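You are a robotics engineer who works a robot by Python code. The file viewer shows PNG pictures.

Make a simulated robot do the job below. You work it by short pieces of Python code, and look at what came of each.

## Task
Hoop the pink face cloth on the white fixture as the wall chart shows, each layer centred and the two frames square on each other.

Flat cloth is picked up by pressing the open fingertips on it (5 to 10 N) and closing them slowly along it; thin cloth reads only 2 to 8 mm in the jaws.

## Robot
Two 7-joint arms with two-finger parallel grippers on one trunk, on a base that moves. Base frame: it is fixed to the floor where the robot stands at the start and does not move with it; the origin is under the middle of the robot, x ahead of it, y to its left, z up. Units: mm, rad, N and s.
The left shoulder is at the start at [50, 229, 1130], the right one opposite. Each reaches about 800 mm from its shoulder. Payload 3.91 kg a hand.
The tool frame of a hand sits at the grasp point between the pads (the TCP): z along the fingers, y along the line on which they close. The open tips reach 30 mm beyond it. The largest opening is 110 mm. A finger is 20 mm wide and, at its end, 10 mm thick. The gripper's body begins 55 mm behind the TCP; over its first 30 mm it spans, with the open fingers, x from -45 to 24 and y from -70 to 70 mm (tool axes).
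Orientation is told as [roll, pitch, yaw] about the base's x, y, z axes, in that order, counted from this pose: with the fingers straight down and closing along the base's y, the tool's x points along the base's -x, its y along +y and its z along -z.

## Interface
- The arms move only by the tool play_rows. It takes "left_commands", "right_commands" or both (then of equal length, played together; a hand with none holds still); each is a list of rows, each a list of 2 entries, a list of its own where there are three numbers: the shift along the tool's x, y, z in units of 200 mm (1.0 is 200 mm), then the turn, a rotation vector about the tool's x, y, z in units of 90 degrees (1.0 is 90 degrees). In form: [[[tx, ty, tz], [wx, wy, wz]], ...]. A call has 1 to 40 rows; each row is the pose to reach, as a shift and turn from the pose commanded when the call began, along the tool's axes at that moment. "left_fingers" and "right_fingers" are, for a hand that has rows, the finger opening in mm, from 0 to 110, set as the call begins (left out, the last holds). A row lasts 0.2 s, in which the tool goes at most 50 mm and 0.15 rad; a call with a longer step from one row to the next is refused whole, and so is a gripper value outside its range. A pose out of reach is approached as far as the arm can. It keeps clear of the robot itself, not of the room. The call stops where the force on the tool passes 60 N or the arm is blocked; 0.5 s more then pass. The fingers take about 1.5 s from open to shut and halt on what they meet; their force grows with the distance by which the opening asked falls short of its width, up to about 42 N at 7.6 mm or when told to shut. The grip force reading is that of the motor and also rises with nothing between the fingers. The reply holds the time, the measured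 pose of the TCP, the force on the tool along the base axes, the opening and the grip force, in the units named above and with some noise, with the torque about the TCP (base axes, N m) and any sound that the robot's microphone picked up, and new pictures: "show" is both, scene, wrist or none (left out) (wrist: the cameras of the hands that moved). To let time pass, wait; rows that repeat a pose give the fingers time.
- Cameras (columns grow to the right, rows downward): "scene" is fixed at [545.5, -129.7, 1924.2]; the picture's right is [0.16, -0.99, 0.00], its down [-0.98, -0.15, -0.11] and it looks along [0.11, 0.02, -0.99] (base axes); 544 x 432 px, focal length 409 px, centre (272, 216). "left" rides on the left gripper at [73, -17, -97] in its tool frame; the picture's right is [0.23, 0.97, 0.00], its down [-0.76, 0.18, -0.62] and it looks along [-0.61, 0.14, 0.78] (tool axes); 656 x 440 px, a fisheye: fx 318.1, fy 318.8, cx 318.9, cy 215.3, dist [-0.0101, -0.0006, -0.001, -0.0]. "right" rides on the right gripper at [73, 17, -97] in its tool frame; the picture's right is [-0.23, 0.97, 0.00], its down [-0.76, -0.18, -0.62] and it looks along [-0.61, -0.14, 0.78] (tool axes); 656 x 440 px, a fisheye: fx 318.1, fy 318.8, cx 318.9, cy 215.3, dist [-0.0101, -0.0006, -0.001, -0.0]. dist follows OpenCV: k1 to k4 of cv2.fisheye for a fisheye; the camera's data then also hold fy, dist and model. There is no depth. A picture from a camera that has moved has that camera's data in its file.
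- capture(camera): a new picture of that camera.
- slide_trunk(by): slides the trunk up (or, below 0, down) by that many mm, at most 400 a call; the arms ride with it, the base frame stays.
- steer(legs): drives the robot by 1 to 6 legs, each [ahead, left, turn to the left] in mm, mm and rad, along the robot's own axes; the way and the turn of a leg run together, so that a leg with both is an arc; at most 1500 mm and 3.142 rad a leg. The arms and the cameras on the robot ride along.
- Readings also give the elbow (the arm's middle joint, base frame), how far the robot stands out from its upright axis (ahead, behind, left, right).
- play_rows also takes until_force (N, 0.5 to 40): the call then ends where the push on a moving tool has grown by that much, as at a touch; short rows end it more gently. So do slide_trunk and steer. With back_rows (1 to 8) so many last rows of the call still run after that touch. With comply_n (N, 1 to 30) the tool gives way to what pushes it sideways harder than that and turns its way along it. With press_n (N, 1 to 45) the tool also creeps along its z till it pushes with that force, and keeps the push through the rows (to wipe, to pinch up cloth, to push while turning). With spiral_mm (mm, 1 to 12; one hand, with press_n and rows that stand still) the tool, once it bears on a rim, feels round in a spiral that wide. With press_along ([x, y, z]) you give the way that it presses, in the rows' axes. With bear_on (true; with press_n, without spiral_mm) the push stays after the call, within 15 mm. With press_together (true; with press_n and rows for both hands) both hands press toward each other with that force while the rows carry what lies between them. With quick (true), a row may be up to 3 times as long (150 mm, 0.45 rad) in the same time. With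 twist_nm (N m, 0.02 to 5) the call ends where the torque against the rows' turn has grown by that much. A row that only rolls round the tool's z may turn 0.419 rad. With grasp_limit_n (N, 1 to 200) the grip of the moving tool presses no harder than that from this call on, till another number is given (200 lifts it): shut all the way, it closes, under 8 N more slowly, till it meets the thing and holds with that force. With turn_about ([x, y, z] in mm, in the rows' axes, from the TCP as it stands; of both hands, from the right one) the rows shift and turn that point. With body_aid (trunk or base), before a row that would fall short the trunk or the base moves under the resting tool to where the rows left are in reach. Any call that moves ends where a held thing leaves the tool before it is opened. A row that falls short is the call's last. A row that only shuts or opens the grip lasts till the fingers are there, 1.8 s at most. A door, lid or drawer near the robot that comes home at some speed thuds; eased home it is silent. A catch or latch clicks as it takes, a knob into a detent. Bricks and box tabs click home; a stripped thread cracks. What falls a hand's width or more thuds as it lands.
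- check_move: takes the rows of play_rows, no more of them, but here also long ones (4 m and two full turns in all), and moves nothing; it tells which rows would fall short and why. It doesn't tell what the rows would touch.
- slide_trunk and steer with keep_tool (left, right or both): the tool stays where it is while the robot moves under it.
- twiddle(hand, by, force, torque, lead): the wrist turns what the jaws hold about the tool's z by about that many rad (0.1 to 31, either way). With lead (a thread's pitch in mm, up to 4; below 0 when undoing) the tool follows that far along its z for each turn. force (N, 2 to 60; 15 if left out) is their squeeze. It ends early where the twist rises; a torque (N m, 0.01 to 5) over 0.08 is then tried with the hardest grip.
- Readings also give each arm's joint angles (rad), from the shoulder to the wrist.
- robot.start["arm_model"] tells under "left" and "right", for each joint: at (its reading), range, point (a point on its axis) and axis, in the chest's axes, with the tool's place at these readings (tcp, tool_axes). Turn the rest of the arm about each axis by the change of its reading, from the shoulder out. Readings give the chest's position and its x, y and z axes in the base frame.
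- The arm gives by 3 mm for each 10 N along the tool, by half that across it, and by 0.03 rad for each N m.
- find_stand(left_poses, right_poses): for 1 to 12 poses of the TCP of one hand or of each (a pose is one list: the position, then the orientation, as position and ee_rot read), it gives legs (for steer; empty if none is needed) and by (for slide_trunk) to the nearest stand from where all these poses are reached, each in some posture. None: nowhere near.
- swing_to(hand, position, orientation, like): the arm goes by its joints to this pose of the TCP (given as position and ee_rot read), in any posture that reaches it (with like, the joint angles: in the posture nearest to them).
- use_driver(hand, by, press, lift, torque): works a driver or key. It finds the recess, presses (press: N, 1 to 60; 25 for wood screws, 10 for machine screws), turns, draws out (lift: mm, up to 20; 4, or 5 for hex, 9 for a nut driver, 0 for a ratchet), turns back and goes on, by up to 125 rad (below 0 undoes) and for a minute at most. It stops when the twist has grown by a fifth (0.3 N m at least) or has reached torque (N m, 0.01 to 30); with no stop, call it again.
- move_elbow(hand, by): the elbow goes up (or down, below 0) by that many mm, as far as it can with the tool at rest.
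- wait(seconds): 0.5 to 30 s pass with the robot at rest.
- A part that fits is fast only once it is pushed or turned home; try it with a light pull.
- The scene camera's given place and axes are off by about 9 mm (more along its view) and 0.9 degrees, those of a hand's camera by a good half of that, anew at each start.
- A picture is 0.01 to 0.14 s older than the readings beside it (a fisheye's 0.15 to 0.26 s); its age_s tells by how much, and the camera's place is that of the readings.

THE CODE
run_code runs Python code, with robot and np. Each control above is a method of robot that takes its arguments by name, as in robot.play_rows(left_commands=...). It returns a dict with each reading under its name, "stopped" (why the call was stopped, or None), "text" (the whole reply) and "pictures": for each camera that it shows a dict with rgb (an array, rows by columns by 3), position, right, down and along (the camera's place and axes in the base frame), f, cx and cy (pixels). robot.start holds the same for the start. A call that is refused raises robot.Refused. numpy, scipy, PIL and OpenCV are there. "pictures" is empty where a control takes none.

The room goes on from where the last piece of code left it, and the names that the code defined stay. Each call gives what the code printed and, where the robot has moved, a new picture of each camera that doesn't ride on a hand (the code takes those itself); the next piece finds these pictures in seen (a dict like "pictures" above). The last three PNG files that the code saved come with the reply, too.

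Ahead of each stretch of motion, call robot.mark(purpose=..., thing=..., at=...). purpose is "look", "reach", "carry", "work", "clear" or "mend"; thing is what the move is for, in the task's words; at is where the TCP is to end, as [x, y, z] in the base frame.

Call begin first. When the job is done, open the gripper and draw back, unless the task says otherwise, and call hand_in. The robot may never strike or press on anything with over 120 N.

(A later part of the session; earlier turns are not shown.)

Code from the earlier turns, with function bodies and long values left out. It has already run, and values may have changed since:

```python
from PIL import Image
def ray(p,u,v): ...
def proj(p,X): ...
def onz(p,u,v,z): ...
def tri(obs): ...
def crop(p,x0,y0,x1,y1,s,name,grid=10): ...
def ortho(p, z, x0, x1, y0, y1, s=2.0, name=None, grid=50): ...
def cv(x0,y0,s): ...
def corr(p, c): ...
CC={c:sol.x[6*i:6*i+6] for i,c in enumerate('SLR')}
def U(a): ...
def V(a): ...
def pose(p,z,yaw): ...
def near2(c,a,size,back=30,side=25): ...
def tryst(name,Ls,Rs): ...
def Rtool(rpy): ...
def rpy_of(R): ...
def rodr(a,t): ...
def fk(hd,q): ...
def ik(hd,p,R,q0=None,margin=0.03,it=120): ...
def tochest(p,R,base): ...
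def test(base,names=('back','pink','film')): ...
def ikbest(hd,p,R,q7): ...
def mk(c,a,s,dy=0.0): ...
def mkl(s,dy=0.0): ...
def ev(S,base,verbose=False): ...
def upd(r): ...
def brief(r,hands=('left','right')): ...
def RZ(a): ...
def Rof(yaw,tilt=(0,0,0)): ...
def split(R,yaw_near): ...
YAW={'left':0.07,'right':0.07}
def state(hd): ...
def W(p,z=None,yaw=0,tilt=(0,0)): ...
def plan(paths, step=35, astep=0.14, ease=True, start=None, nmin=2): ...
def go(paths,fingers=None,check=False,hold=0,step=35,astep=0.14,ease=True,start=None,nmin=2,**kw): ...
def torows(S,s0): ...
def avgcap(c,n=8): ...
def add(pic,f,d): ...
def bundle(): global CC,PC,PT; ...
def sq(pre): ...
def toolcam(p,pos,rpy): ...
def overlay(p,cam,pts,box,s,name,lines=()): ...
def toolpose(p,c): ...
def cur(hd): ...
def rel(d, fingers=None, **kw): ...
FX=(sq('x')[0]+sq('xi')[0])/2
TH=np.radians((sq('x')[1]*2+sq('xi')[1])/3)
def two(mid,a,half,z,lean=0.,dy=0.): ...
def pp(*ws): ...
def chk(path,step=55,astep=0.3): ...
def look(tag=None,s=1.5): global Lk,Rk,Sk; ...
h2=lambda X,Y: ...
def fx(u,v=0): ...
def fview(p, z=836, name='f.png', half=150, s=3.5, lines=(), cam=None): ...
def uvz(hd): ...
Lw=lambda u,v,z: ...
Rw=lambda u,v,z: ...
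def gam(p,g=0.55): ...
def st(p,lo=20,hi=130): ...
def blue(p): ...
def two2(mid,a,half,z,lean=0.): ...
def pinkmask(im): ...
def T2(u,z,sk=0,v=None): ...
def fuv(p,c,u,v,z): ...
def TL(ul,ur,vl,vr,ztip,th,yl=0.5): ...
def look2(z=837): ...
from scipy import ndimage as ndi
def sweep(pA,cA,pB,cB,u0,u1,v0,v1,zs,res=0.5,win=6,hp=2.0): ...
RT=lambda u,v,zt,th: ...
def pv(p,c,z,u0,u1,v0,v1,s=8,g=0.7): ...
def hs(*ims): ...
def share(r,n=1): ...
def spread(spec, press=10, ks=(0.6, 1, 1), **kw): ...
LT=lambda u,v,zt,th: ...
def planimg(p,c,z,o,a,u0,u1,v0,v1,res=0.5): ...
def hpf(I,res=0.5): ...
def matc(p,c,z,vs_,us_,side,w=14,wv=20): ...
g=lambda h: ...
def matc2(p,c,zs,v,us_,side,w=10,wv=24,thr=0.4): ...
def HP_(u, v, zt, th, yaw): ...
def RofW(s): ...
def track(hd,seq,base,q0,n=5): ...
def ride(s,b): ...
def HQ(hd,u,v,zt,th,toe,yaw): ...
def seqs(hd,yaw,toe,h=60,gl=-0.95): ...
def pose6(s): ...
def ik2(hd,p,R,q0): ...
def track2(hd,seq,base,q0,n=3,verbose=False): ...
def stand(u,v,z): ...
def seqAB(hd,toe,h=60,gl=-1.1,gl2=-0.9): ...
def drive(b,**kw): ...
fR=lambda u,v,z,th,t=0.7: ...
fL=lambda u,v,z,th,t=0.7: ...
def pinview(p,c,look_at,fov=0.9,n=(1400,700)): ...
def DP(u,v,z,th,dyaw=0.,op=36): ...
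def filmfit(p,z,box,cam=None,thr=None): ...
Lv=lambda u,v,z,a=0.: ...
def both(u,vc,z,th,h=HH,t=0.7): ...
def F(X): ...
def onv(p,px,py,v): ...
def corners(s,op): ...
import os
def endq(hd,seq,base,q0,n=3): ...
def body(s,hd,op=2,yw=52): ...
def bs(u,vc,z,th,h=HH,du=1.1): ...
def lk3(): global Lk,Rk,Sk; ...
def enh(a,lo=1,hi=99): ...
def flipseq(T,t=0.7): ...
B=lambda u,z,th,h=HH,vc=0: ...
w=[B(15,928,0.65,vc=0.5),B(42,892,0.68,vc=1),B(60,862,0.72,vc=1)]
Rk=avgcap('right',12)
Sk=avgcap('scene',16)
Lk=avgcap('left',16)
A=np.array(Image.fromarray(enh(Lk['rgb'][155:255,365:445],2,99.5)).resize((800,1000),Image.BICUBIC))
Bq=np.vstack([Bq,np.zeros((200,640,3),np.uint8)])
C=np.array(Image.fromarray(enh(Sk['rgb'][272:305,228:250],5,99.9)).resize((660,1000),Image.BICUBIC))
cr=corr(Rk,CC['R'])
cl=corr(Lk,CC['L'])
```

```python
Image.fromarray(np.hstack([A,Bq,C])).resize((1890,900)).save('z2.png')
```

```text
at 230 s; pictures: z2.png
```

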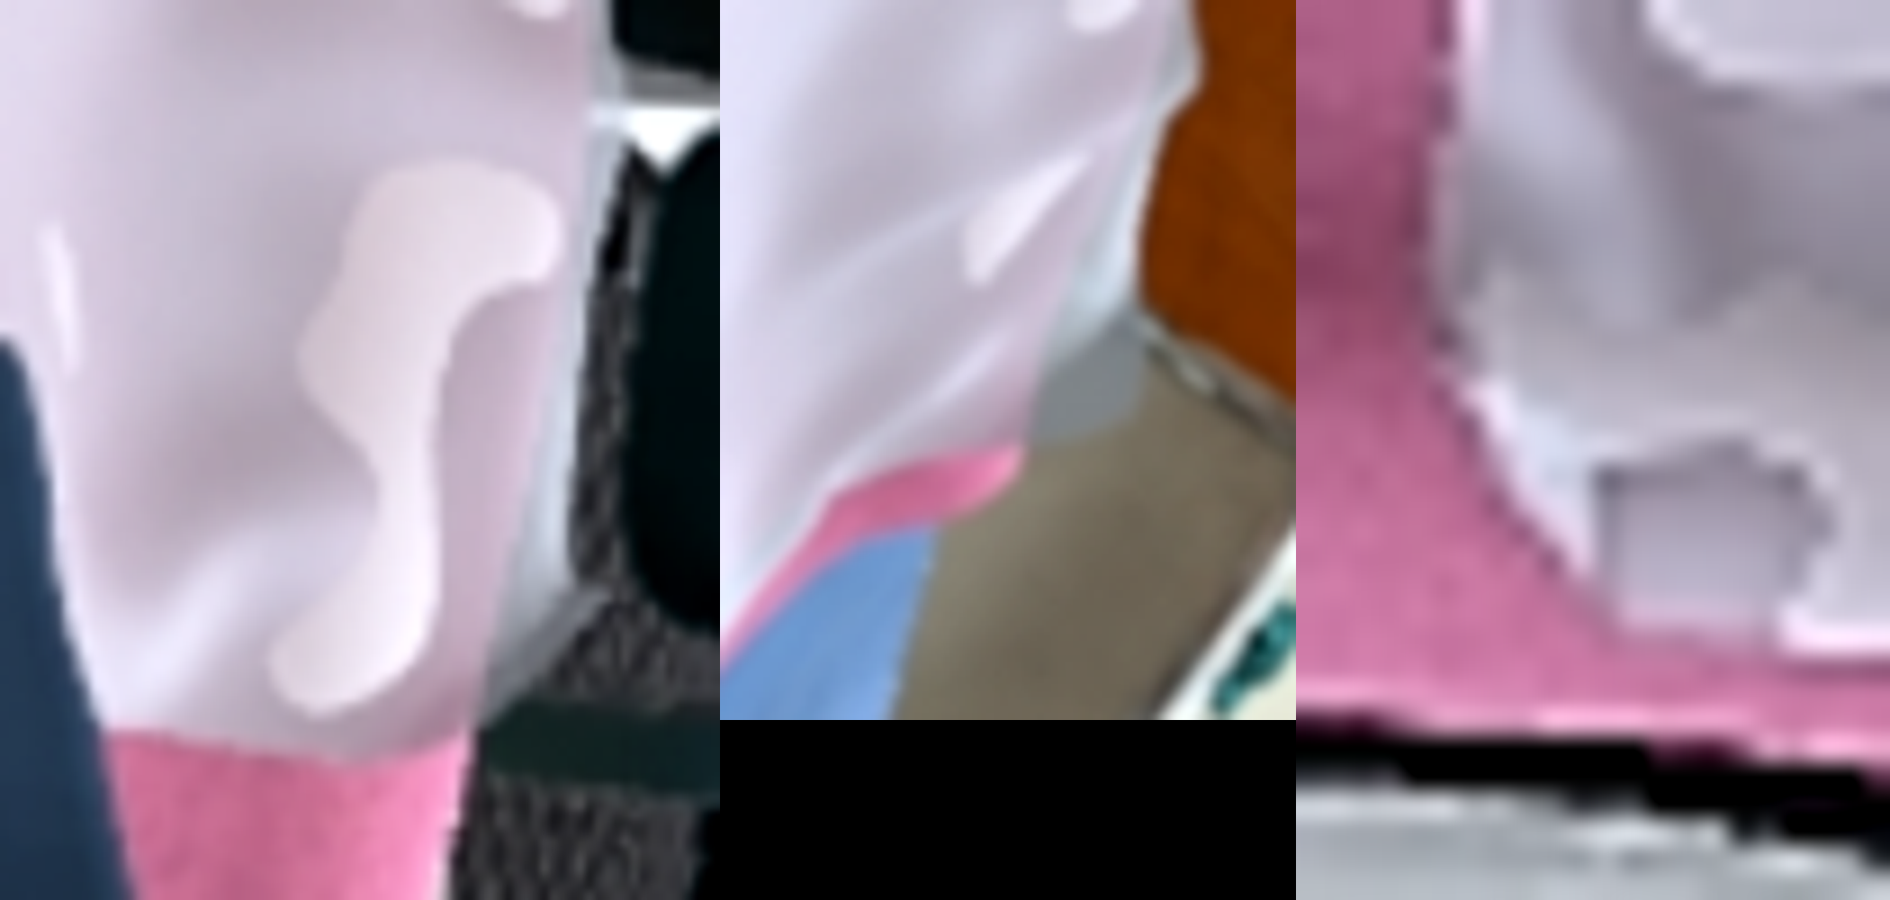

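```python
Lp=lambda x,y:(365+x/9-.5,155+y/9-.5); Rp=lambda x,y:(380+(x-720)/7.2-.5,60+y/7.2-.5); Sp=lambda x,y:(228+(x-1296)/27-.5,272+y/27.27-.5)
cs=corr(Sk,CC['S'])
for a,b_ in ((Lp(615,590),Rp(1145,330)),(Lp(615,590),Rp(1140,400)),(Lp(580,580),Rp(1135,310))):
    X,e=tri([(cl,*a),(cr,*b_)]); print('tip',F(X),e)
for x,y in ((1450,100),(1440,300),(1490,450),(1545,545),(1615,625),(1590,560),(1780,650)): print('scene',F(onz(cs,*Sp(x,y),852)))
for x,y,v in ((110,725,84),(250,745,84),(370,765,83),(440,745,80),(475,725,77),(550,665,73),(615,590,66)): print('Ledge',onv(cl,*Lp(x,y),v))
def onu(p,px,py,u):
    d=ray(p,px,py); o=np.array(p['position']); t=(u-(o-FX)[:2]@U(TH)[:2])/(d[:2]@U(TH)[:2]); return F(o+d*t)
for x,y in ((440,880),(475,725),(520,520),(560,300),(590,100)): print('crest',onu(cl,*Lp(x,y),-82))
for x,y in ((570,560),(590,350),(625,150)): print('film edge',onu(cl,*Lp(x,y),-84))
print(YAW,TH)
```

```text
tip [-75.5  64.7 869.7] [array([-0.7, -0.1]), array([0.6, 0.2])]
tip [-66.4  65.4 873.9] [array([0.2, 0. ]), array([-0.1, -0. ])]
tip [-76.5  64.1 866.5] [array([0.3, 0. ]), array([-0.2, -0.1])]
scene [-37.6  84.3 852. ]
scene [-56.4  83.1 852. ]
scene [-69.9  76.7 852. ]
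scene [-78.2  70.4 852. ]
scene [-84.9  62.9 852. ]
scene [-79.1  65.9 852. ]
scene [-85.6  46.9 852. ]
Ledge [-215.8   84.   736.8]
Ledge [-109.4   84.   817.2]
Ledge [-314.9   83.   736.5]
Ledge [-150.4   80.   822.2]
Ledge [-147.8   77.   827.6]
Ledge [-62.7  73.  870.1]
Ledge [-59.3  66.  876.4]
crest [-82.   94.  854.7]
crest [-82.   78.7 855.6]
crest [-82.   58.6 856.9]
crest [-82.   36.8 857.9]
crest [-82.   16.7 858.4]
film edge [-84.   61.6 861.9]
film edge [-84.   41.1 860.9]
film edge [-84.   21.1 862. ]
{'left': np.float64(1.910602702395573), 'right': np.float64(-4.910662462860971)} 0.06608980100885195
at 230 s; pictures: none, as the robot has not moved
```

```python
aW=np.radians(41-90); nW=np.array([-0.66,0.75])
def LW(s,zt): # s: distance along the wipe from the flap's tip line
    c=np.array([-75.,68.])+nW*s; return Lv(c[0],c[1],zt+30,aW)
w=[fL(80,81,866,0.72),fL(99,104,877,0.7),HQ('left',75,100,915,0.4,0.45,0.5*np.pi-0.25),LW(-55,895),LW(-42,857)]
chk({'left':w})
robot.mark(purpose='mend',thing='frosted film',at=[float(x) for x in w[-1][:3]])
r=go({'left':w},fingers={'left':14},step=20,hold=1)
print(uvz('left'),uvz('right'),F(w[-1][:3]))
lk3()
```

```text
9 every row is in reach
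t 235.2 stopped None
  left [507.5, -98.6, 887.2] [0.001, 0.008, 0.785] F [-0.1, 0.3, 0.6] T [-0.04, -0.01, 0.01] open 13.8 gf 0.2 q [ 0.99  0.45 -1.43  2.02 -2.08  1.68 -0.93] el [449.0, 197.7, 1054.2]
[-47.977  37.997 886.856] [ 74.731 -75.357 878.185] [-47.3  36.5 887. ]
at 237 s; pictures: scene, h.png, f.png
```

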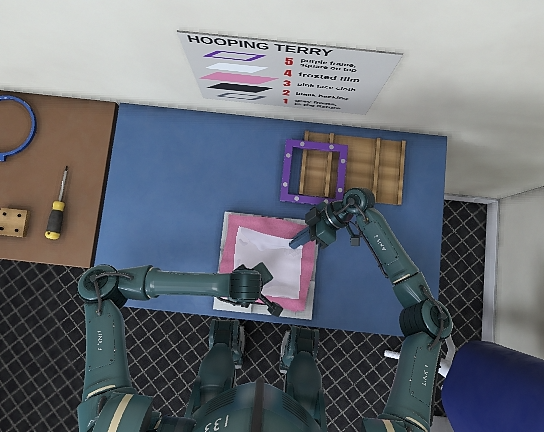

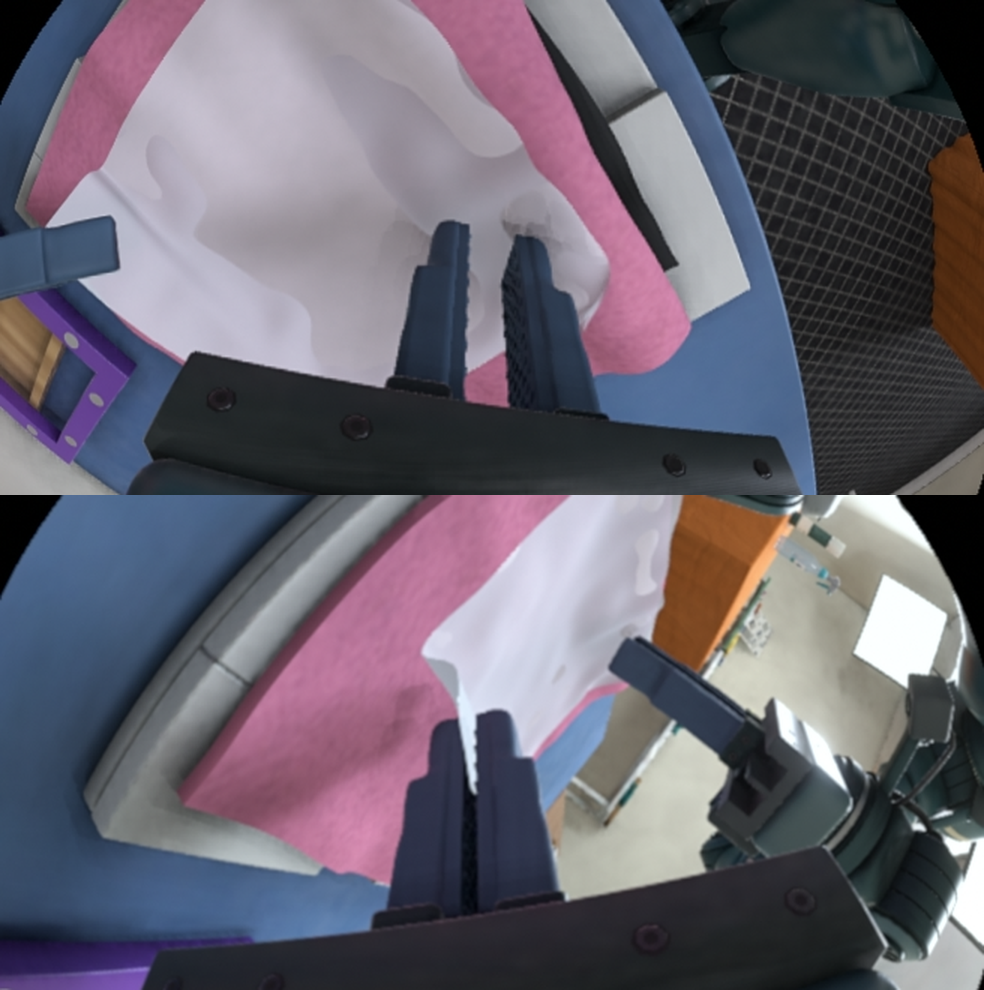

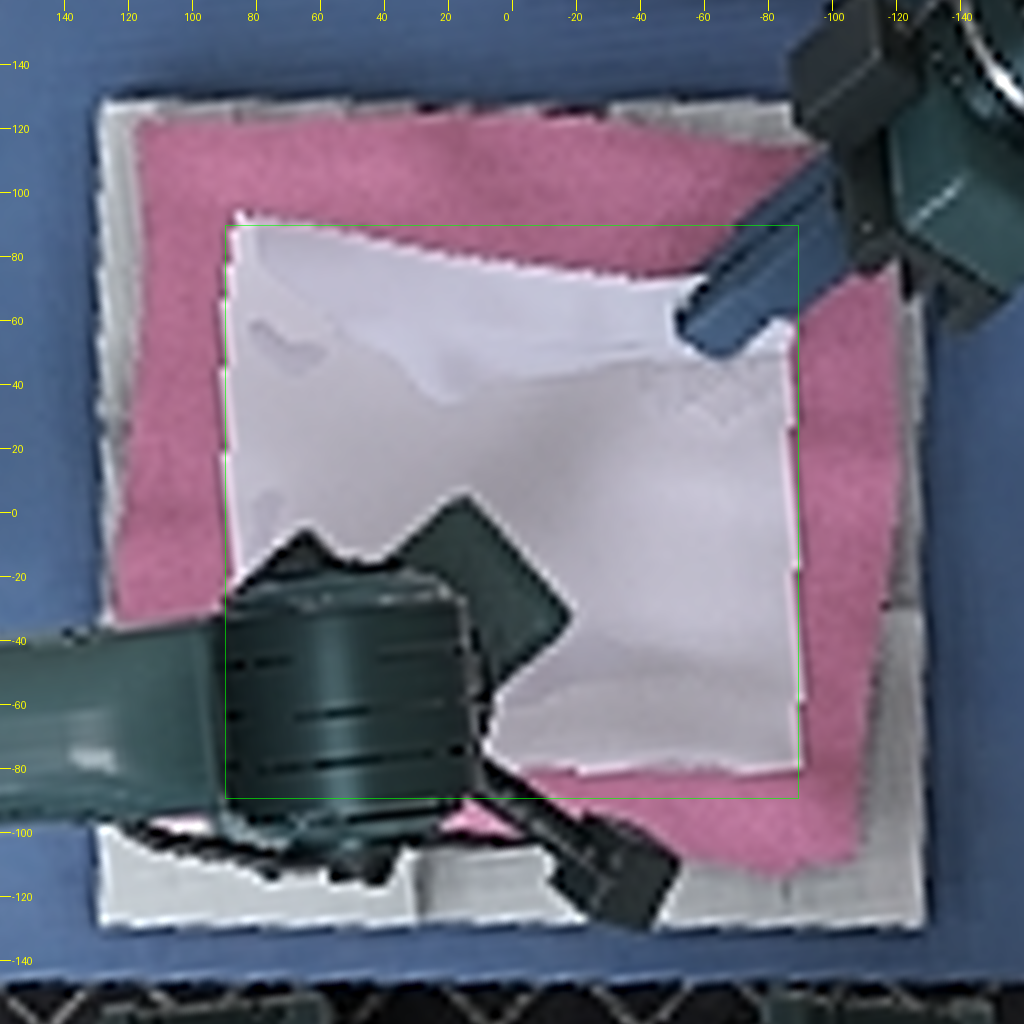

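```python
w=[LW(-28,855.5),LW(-8,855.5),LW(13,855.5),LW(20,868),LW(18,900)]
robot.mark(purpose='mend',thing='frosted film',at=[float(x) for x in w[-1][:3]])
r=go({'left':w},step=7,hold=1)
print(uvz('left'),uvz('right'),F(w[-1][:3]))
lk3()
```

```text
t 240.0 stopped None
  left [467.4, -59.3, 929.1] [-0.005, -0.002, 0.774] F [0.3, 0.3, -0.5] T [0.05, 0.01, -0.02] open 13.8 gf 0.1 q [ 1.02  0.61 -1.38  2.28 -2.    1.75 -0.85] el [432.0, 238.8, 1073.8]
[-86.274  80.006 929.984] [ 74.73  -75.357 878.134] [-86.9  81.5 930. ]
at 240 s; pictures: scene, h.png, f.png
```

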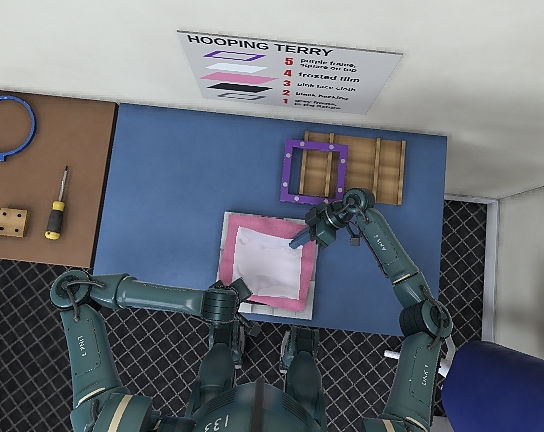

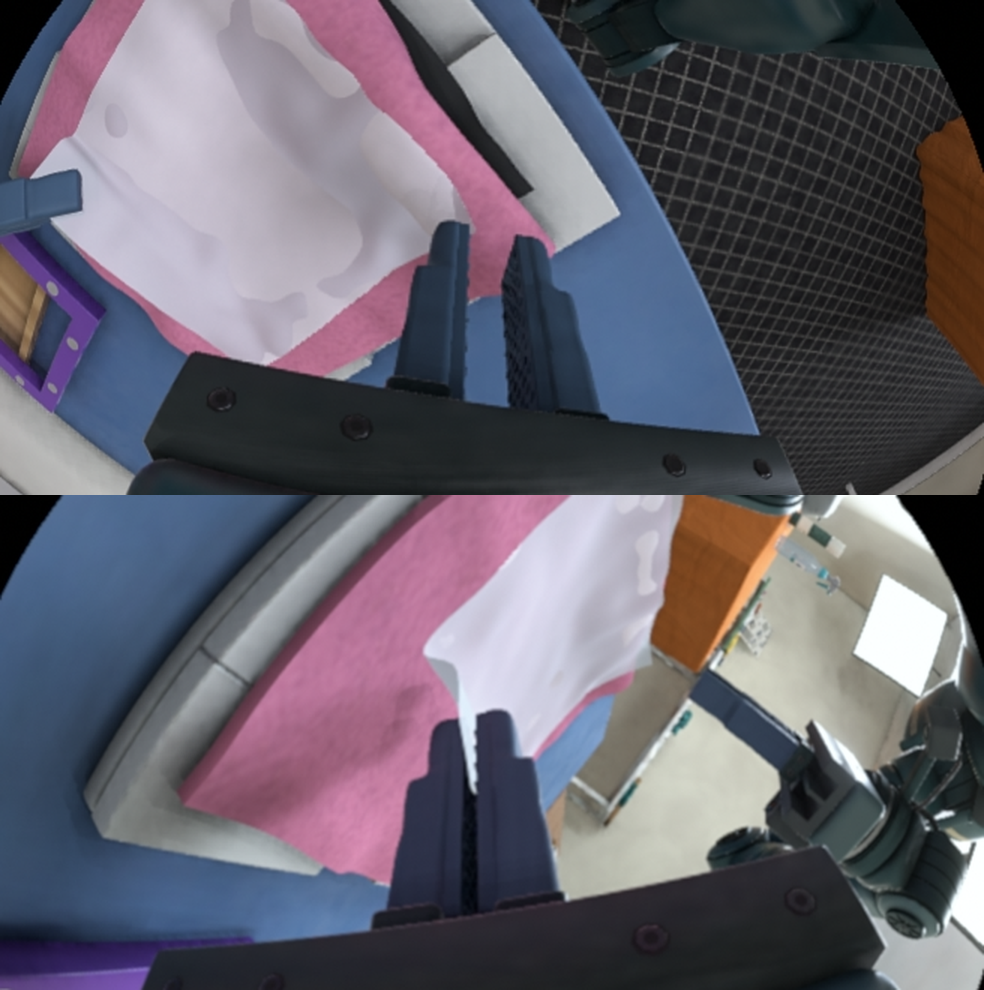

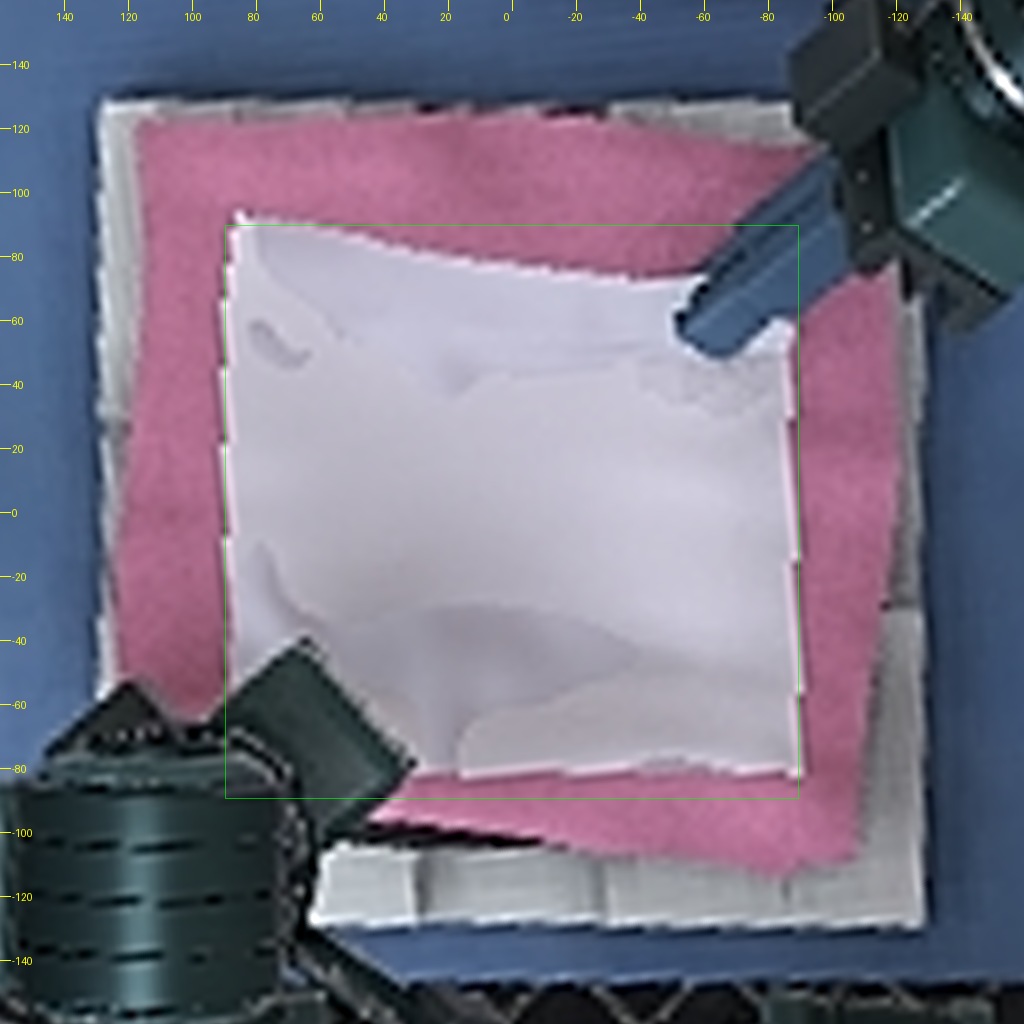

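```python
Rk=avgcap('right',14); Lk=avgcap('left',14)
A=np.array(Image.fromarray(enh(Lk['rgb'][90:190,255:345],2,99.5)).resize((900,1000),Image.BICUBIC))
Bq=np.array(Image.fromarray(enh(Rk['rgb'][60:160,370:460],2,99.9)).resize((900,1000),Image.BICUBIC))
Image.fromarray(np.hstack([A,Bq])).save('z3.png')
cr=corr(Rk,CC['R']); cl=corr(Lk,CC['L'])
for u,v,z in ((-84,63,856),(-62,82,850),(-76,65,868),(-84,85,858),(-80,80,868)):
    p=fx(u,v).copy(); p[2]=z; print((u,v,z),((proj(cl,p)-[255,90]+.5)*10).round(),((proj(cr,p)-[370,60]+.5)*10+[900,0]).round())
```

```text
(-84, 63, 856) [467. 232.] [1543.  297.]
(-62, 82, 850) [388. 607.] [1343.  515.]
(-76, 65, 868) [367. 409.] [1604.  434.]
(-84, 85, 858) [687. 510.] [1525.  427.]
(-80, 80, 868) [582. 557.] [1597.  485.]
at 240 s; pictures: z3.png
```

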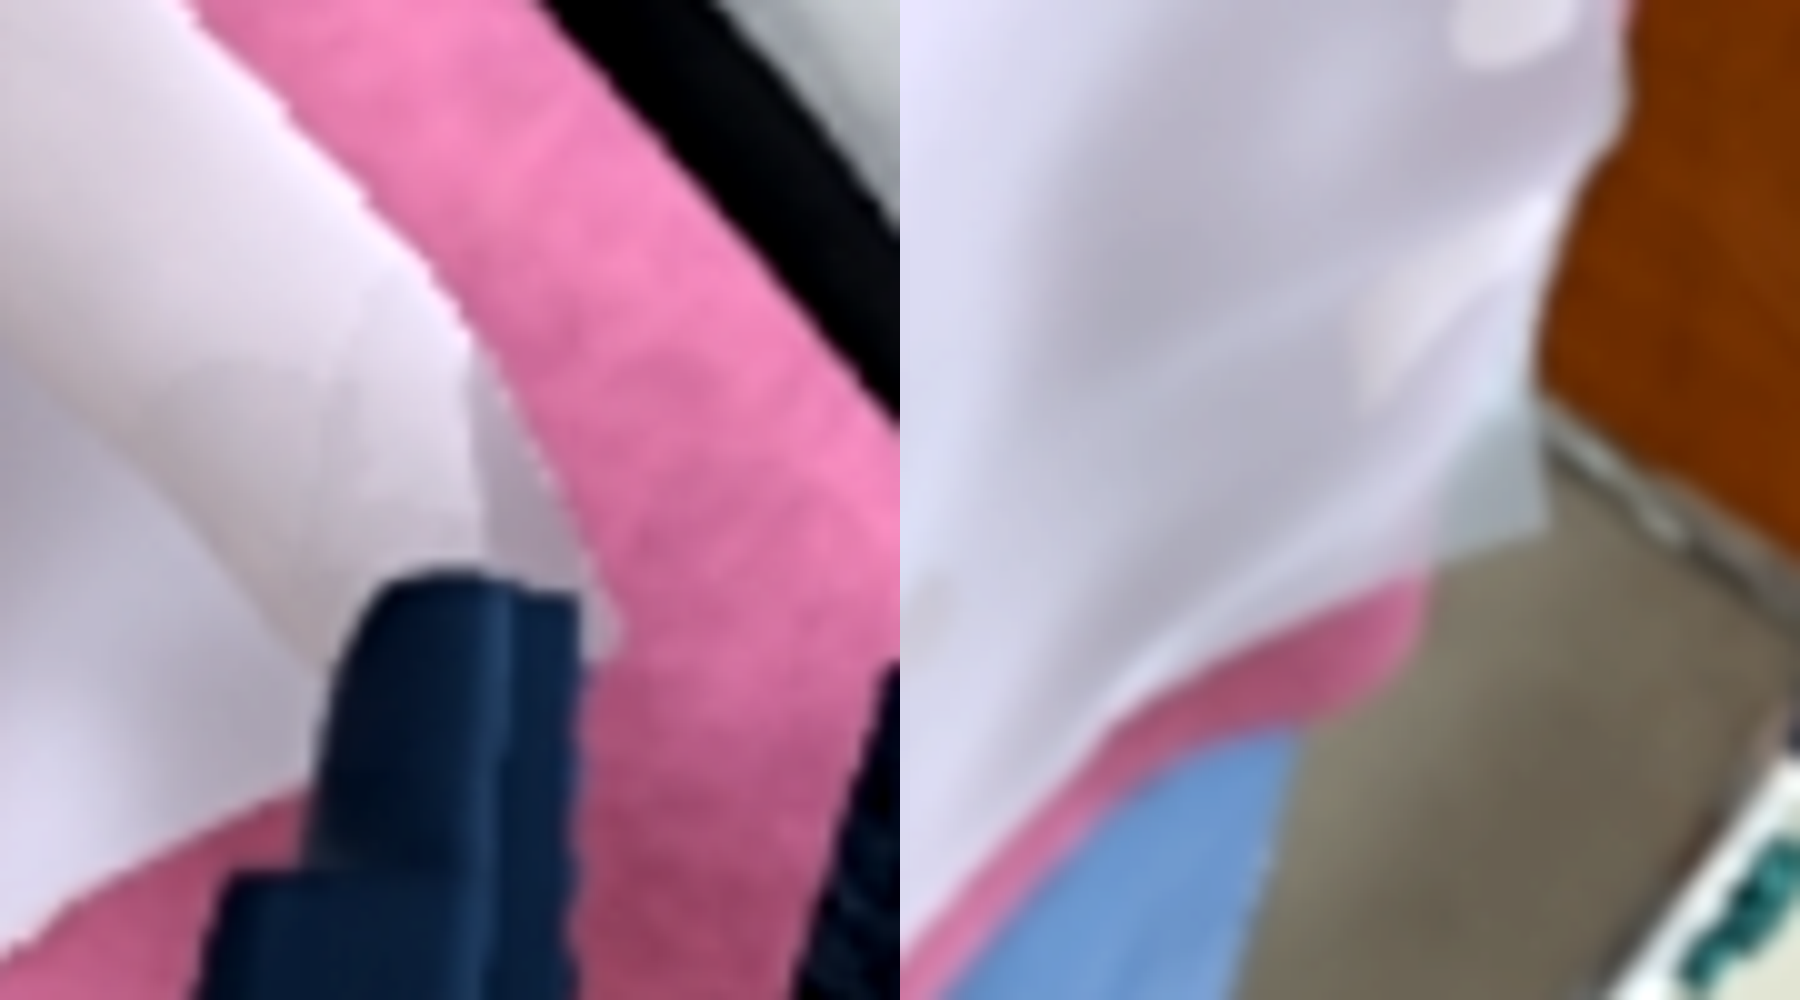

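```python
Rv=lambda u,v,z,a=0.:W(fx(u,v),z,TH-1.5*np.pi+a)
wr=[fR(79,-79,865,0.72),fR(98,-102,876,0.7),HQ('right',140,-108,897,0.35,0.35,-1.5*np.pi),Rv(178,-99,925)]
wl=[Lv(-88,92,945,aW-0.05),Lv(-90,110,965,aW-0.12),Lv(-92,150,990,aW-0.3),Lv(-92,185,1000,aW-0.45)]
chk({'left':wl,'right':wr+[Rv(183,-99,858)][:0]})
chk({'right':wr+[Rv(183,-99,858)]})
robot.mark(purpose='clear',thing='frosted film',at=[float(x) for x in wr[-1][:3]])
r=go({'left':wl,'right':wr},fingers={'right':14},step=20,hold=1)
print(uvz('left'),uvz('right'))
lk3()
```

```text
6 every row is in reach
7 every row is in reach
t 242.8 stopped None
  left [453.2, 46.1, 1000.8] [0.0, -0.004, 0.337] F [0.4, -0.1, -0.5] T [0.02, 0.02, -0.03] open 13.8 gf 0.0 q [ 1.19  1.04 -1.25  2.47 -1.7   1.71 -1.48] el [362.6, 326.6, 1149.5]
  right [741.1, -221.4, 927.2] [-0.004, 0.003, 1.636] F [-0.4, -0.8, 0.2] T [-0.01, -0.04, 0.03] open 13.4 gf 0.0 q [ 1.33  0.3  -1.46  1.17 -1.8   1.51  2.44] el [546.3, -448.7, 1139.0]
[-92.81  185.441 999.879] [ 177.275 -100.202  926.716]
at 243 s; pictures: scene, h.png, f.png
```

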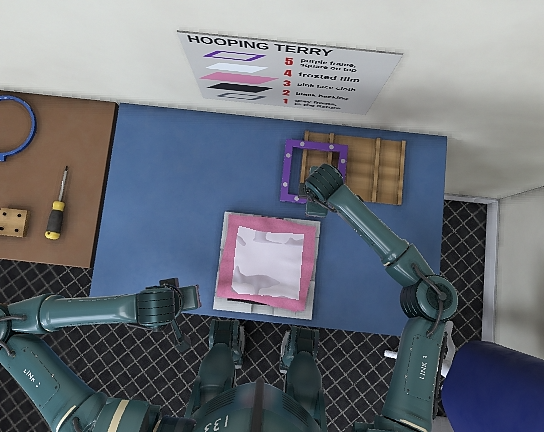

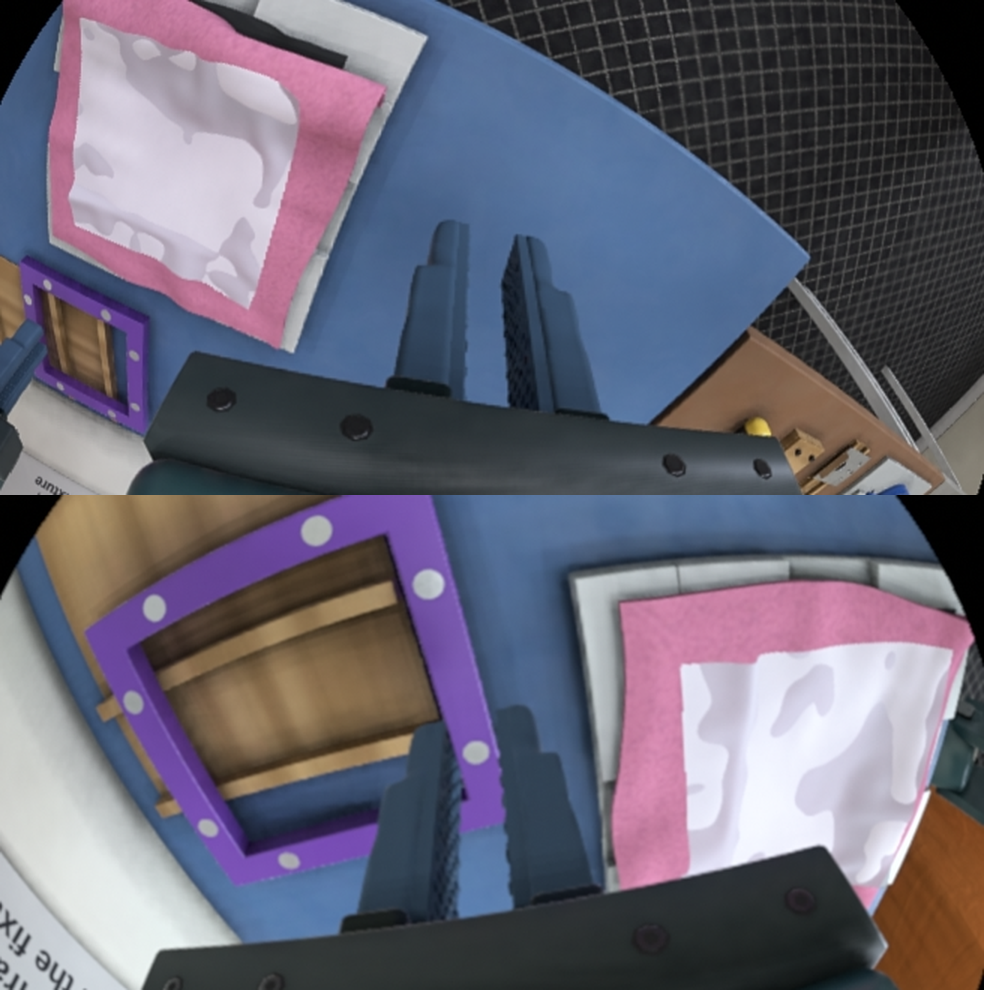

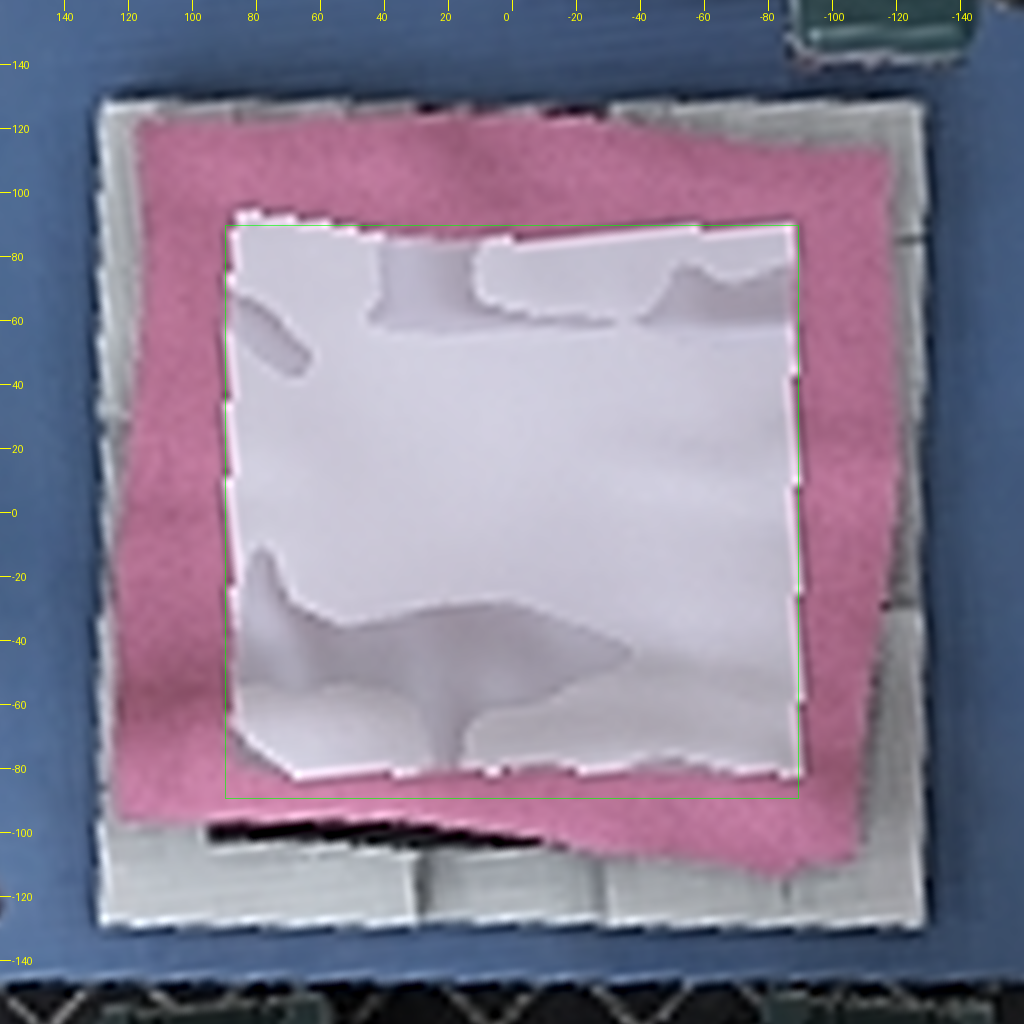

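```python
Rk=avgcap('right',14); Lk=avgcap('left',14); Sk=avgcap('scene',16)
A=np.array(Image.fromarray(enh(Lk['rgb'][20:120,135:225],2,99.5)).resize((900,1000),Image.BICUBIC))
C=np.array(Image.fromarray(enh(Sk['rgb'][272:305,226:256],5,99.9)).resize((909,1000),Image.BICUBIC))
Image.fromarray(np.hstack([A,C])).save('z3.png')
A=np.array(Image.fromarray(enh(Lk['rgb'][0:240,30:220],2,99.5)).resize((792,1000),Image.BICUBIC))
Bq=np.array(Image.fromarray(enh(Rk['rgb'][70:280,420:656],10,99.9)).resize((1124,1000),Image.BICUBIC))
Image.fromarray(np.hstack([A,Bq])).save('z4.png')
cr=corr(Rk,CC['R']); cl=corr(Lk,CC['L'])
for u,v,z in ((-82,66,857),(-66,87,852),(-79,87,864),(-76,70,868)):
    p=fx(u,v).copy(); p[2]=z; print((u,v,z),((proj(cl,p)-[135,20]+.5)*10).round())
```

```text
(-82, 66, 857) [484. 325.]
(-66, 87, 852) [665. 571.]
(-79, 87, 864) [668. 464.]
(-76, 70, 868) [451. 436.]
at 243 s; pictures: z3.png, z4.png
```

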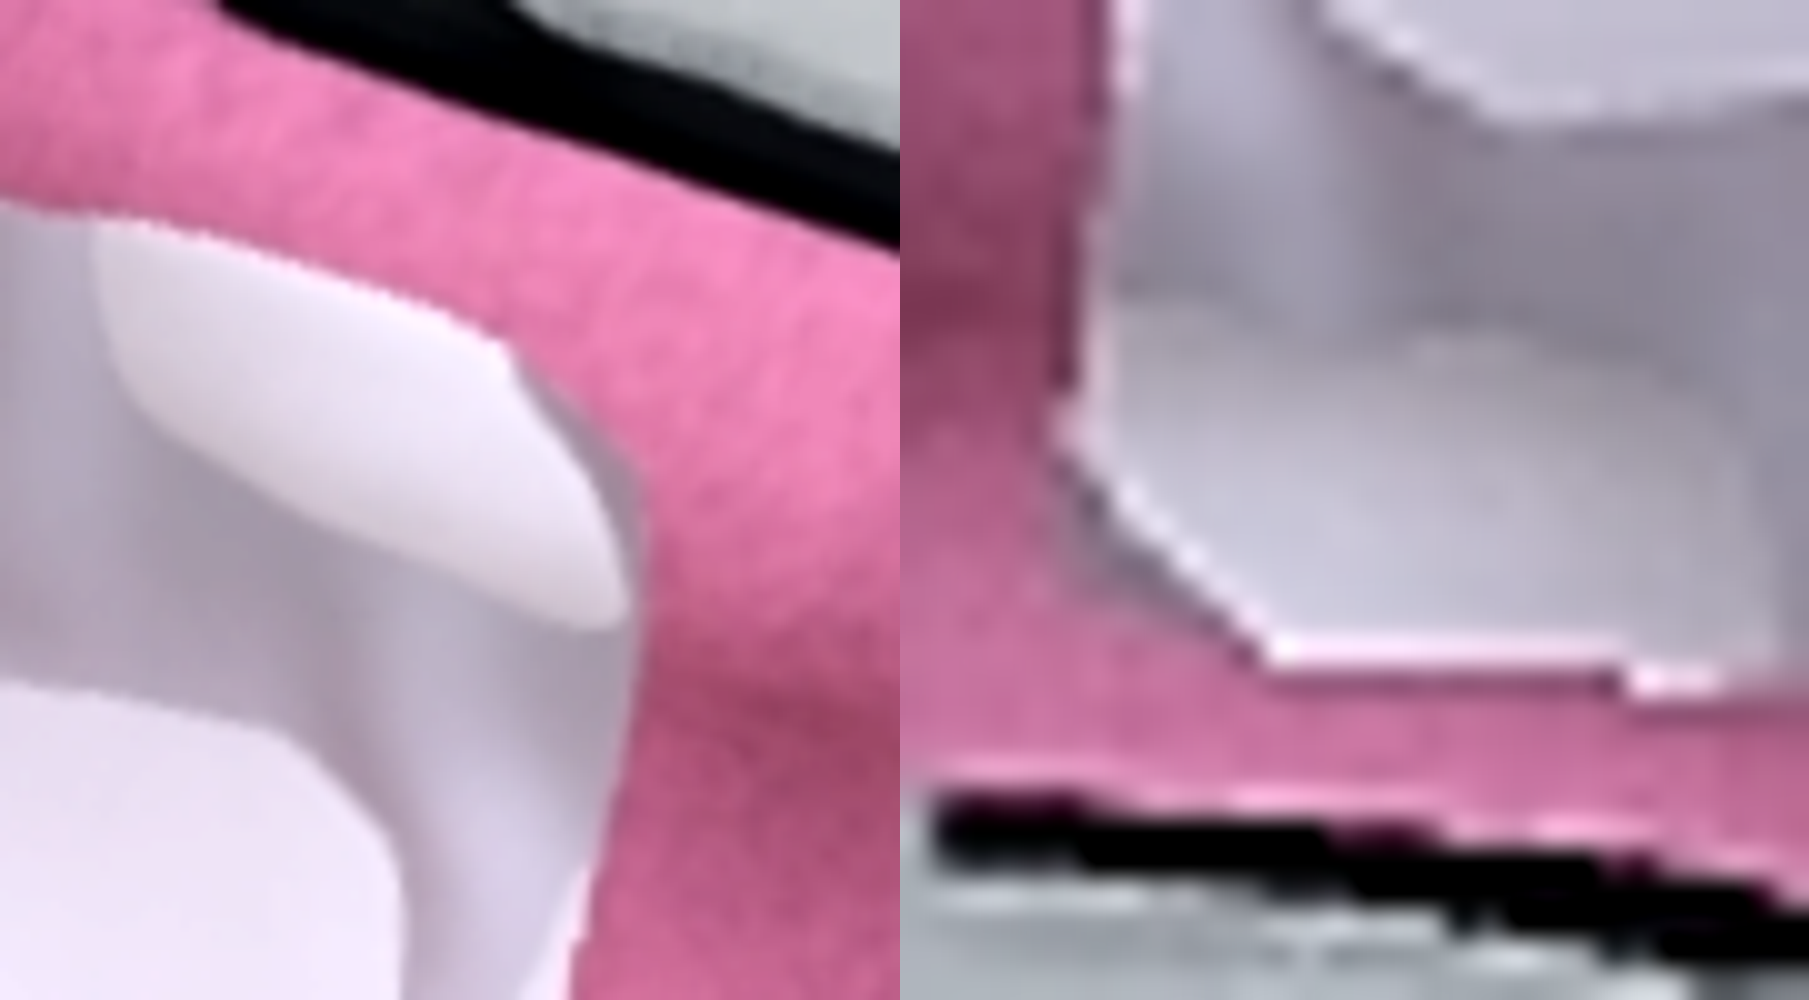

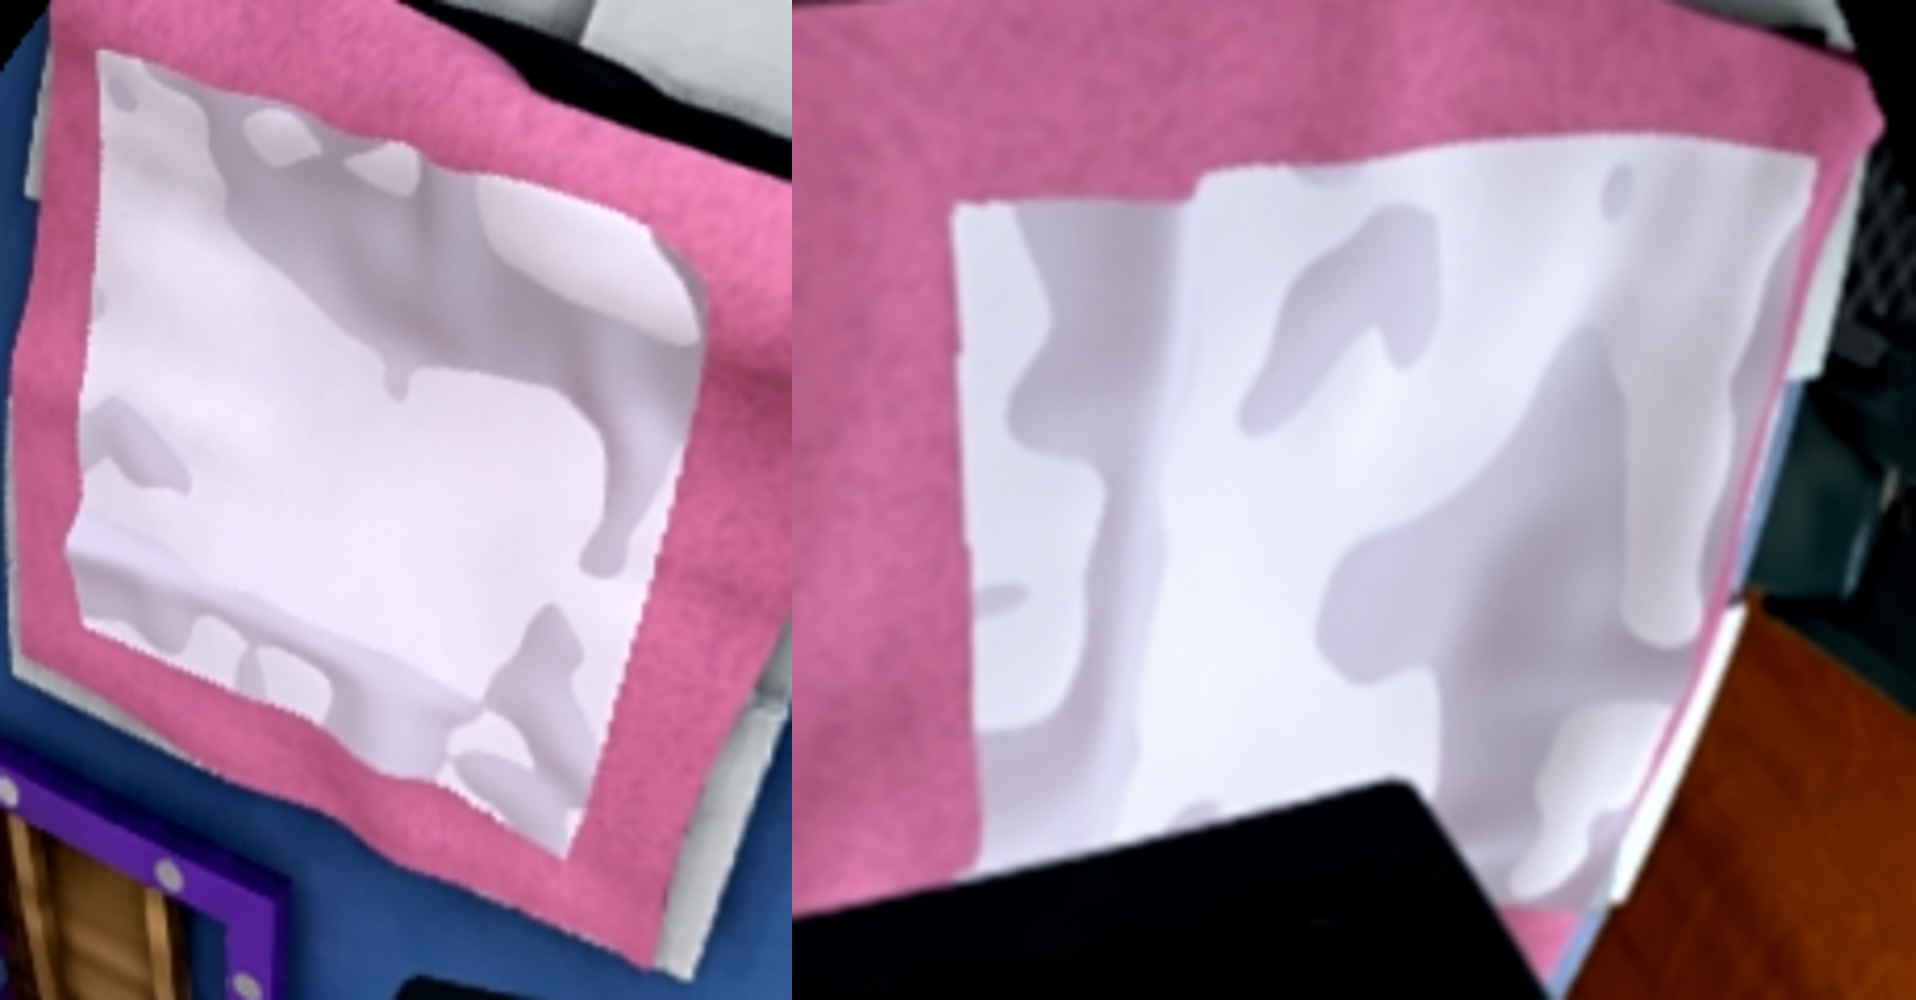

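```python
def blobs(p,near,rad=12):
    g=p['rgb'].astype(float); m=g[...,1]  # green: magnets bright, purple dark
    out=[]
    for x,y in near:
        x0,y0=int(x-rad),int(y-rad); sub=m[max(y0,0):y0+2*rad+1,max(x0,0):x0+2*rad+1]; c=m[int(y)-1:int(y)+2,int(x)-1:int(x)+2].mean()
        lo=np.percentile(sub,20); k=sub>(c+lo)/2; lab,n=ndi.label(k); l=lab[int(y)-max(y0,0),int(x)-max(x0,0)]
        k2=ndi.binary_dilation(lab==l,iterations=1); wgt=np.clip((sub-lo)/(c-lo),0,1)*k2
        yy,xx=np.mgrid[:sub.shape[0],:sub.shape[1]]; out.append(((xx*wgt).sum()/wgt.sum()+max(x0,0),(yy*wgt).sum()/wgt.sum()+max(y0,0),wgt.sum()))
    return np.array(out)
M0=dict(NL=(744.5,-180.0),NR=(749.9,-259.0),RN=(788.2,-292.1),RF=(871.3,-288.7),FR=(905.1,-251.9),FL=(899.7,-171.2),LF=(860.9,-138.3),LN=(778.4,-143.3))
Q={}
for k,(x,y) in M0.items():
    px=proj(cr,[x,y,837.5]); 
    try:
        bl=blobs(Rk,[px],13)[0]; X=onz(cr,bl[0],bl[1],837.5); Q[k]=X; print(k,px.round(1),bl.round(1),X.round(1),F(X),F([x,y,837.5]))
    except Exception as e: print(k,e)
cs=corr(Sk,CC['S'])
for k in ('NL','LN','LF','FL','FR','RF'):
    px=proj(cs,[*M0[k],837.5]); bl=blobs(Sk,[px],4)[0]; b2_=blobs(Rk,[proj(cr,[*M0[k],837.5])],13)[0]
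    X,e=tri([(cs,bl[0],bl[1]),(cr,b2_[0],b2_[1])]); print(k,'scene',F(onz(cs,bl[0],bl[1],837.5)),'tri',F(X),e)
```

```text
NL [322.8 173.2] [317.1 171.1 204.4] [ 748.  -182.3  837.5] [186.6 -61.7 837.5] [183.2 -59.2 837.5]
NR [291.6  59.8] [286.3  58.9 276.3] [ 752.8 -260.1  837.5] [ 186.2 -139.8  837.5] [ 183.4 -138.4  837.5]
RN [214.7  22. ] [210.7  23.4 312. ] [ 790.8 -292.   837.5] [ 222.  -174.1  837.5] [ 219.4 -174.   837.5]
RF [105.3  70.1] [102.5  74.9 207.1] [ 875.  -286.4  837.5] [ 306.4 -174.1  837.5] [ 302.6 -176.1  837.5]
FR [ 91.1 130.5] [ 87.9 132.4 453.3] [ 909.1 -251.5  837.5] [ 342.7 -141.4  837.5] [ 338.7 -141.6  837.5]
FL [139.2 214.2] [136.5 216.2 520.2] [ 903.7 -169.7  837.5] [342.7 -59.5 837.5] [338.7 -60.7 837.5]
LF [192.8 238.3] [192.8 243.  335.2] [ 863.3 -133.2  837.5] [304.8 -20.4 837.5] [302.1 -25.3 837.5]
LN [286.1 221. ] [281.  219.7 415.1] [ 781.9 -145.2  837.5] [222.9 -27.  837.5] [219.5 -24.9 837.5]
NL scene [184.2 -59.3 837.5] tri [186.  -59.4 833.2] [array([ 0. , -0.4]), array([ 1.5, -0.5])]
LN scene [219.5 -24.9 837.5] tri [221.8 -25.2 835.2] [array([ 0.2, -0.6]), array([ 2.3, -0.5])]
LF scene [300.9 -25.4 837.5] tri [299.4 -25.5 844. ] [array([ 0.1, -0.1]), array([0.5, 0. ])]
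FL scene [337.  -60.1 837.5] tri [336.9 -61.1 841.8] [array([ 0.5, -0.4]), array([1.9, 0.5])]
FR scene [ 336.8 -140.6  837.5] tri [ 335.3 -141.1  844.2] [array([ 0.5, -0.2]), array([1.5, 1.1])]
RF scene [ 300.6 -175.7  837.5] tri [ 297.3 -173.8  849.1] [array([-0.,  0.]), array([-0.1, -0.1])]
at 243 s; pictures: none, as the robot has not moved
```

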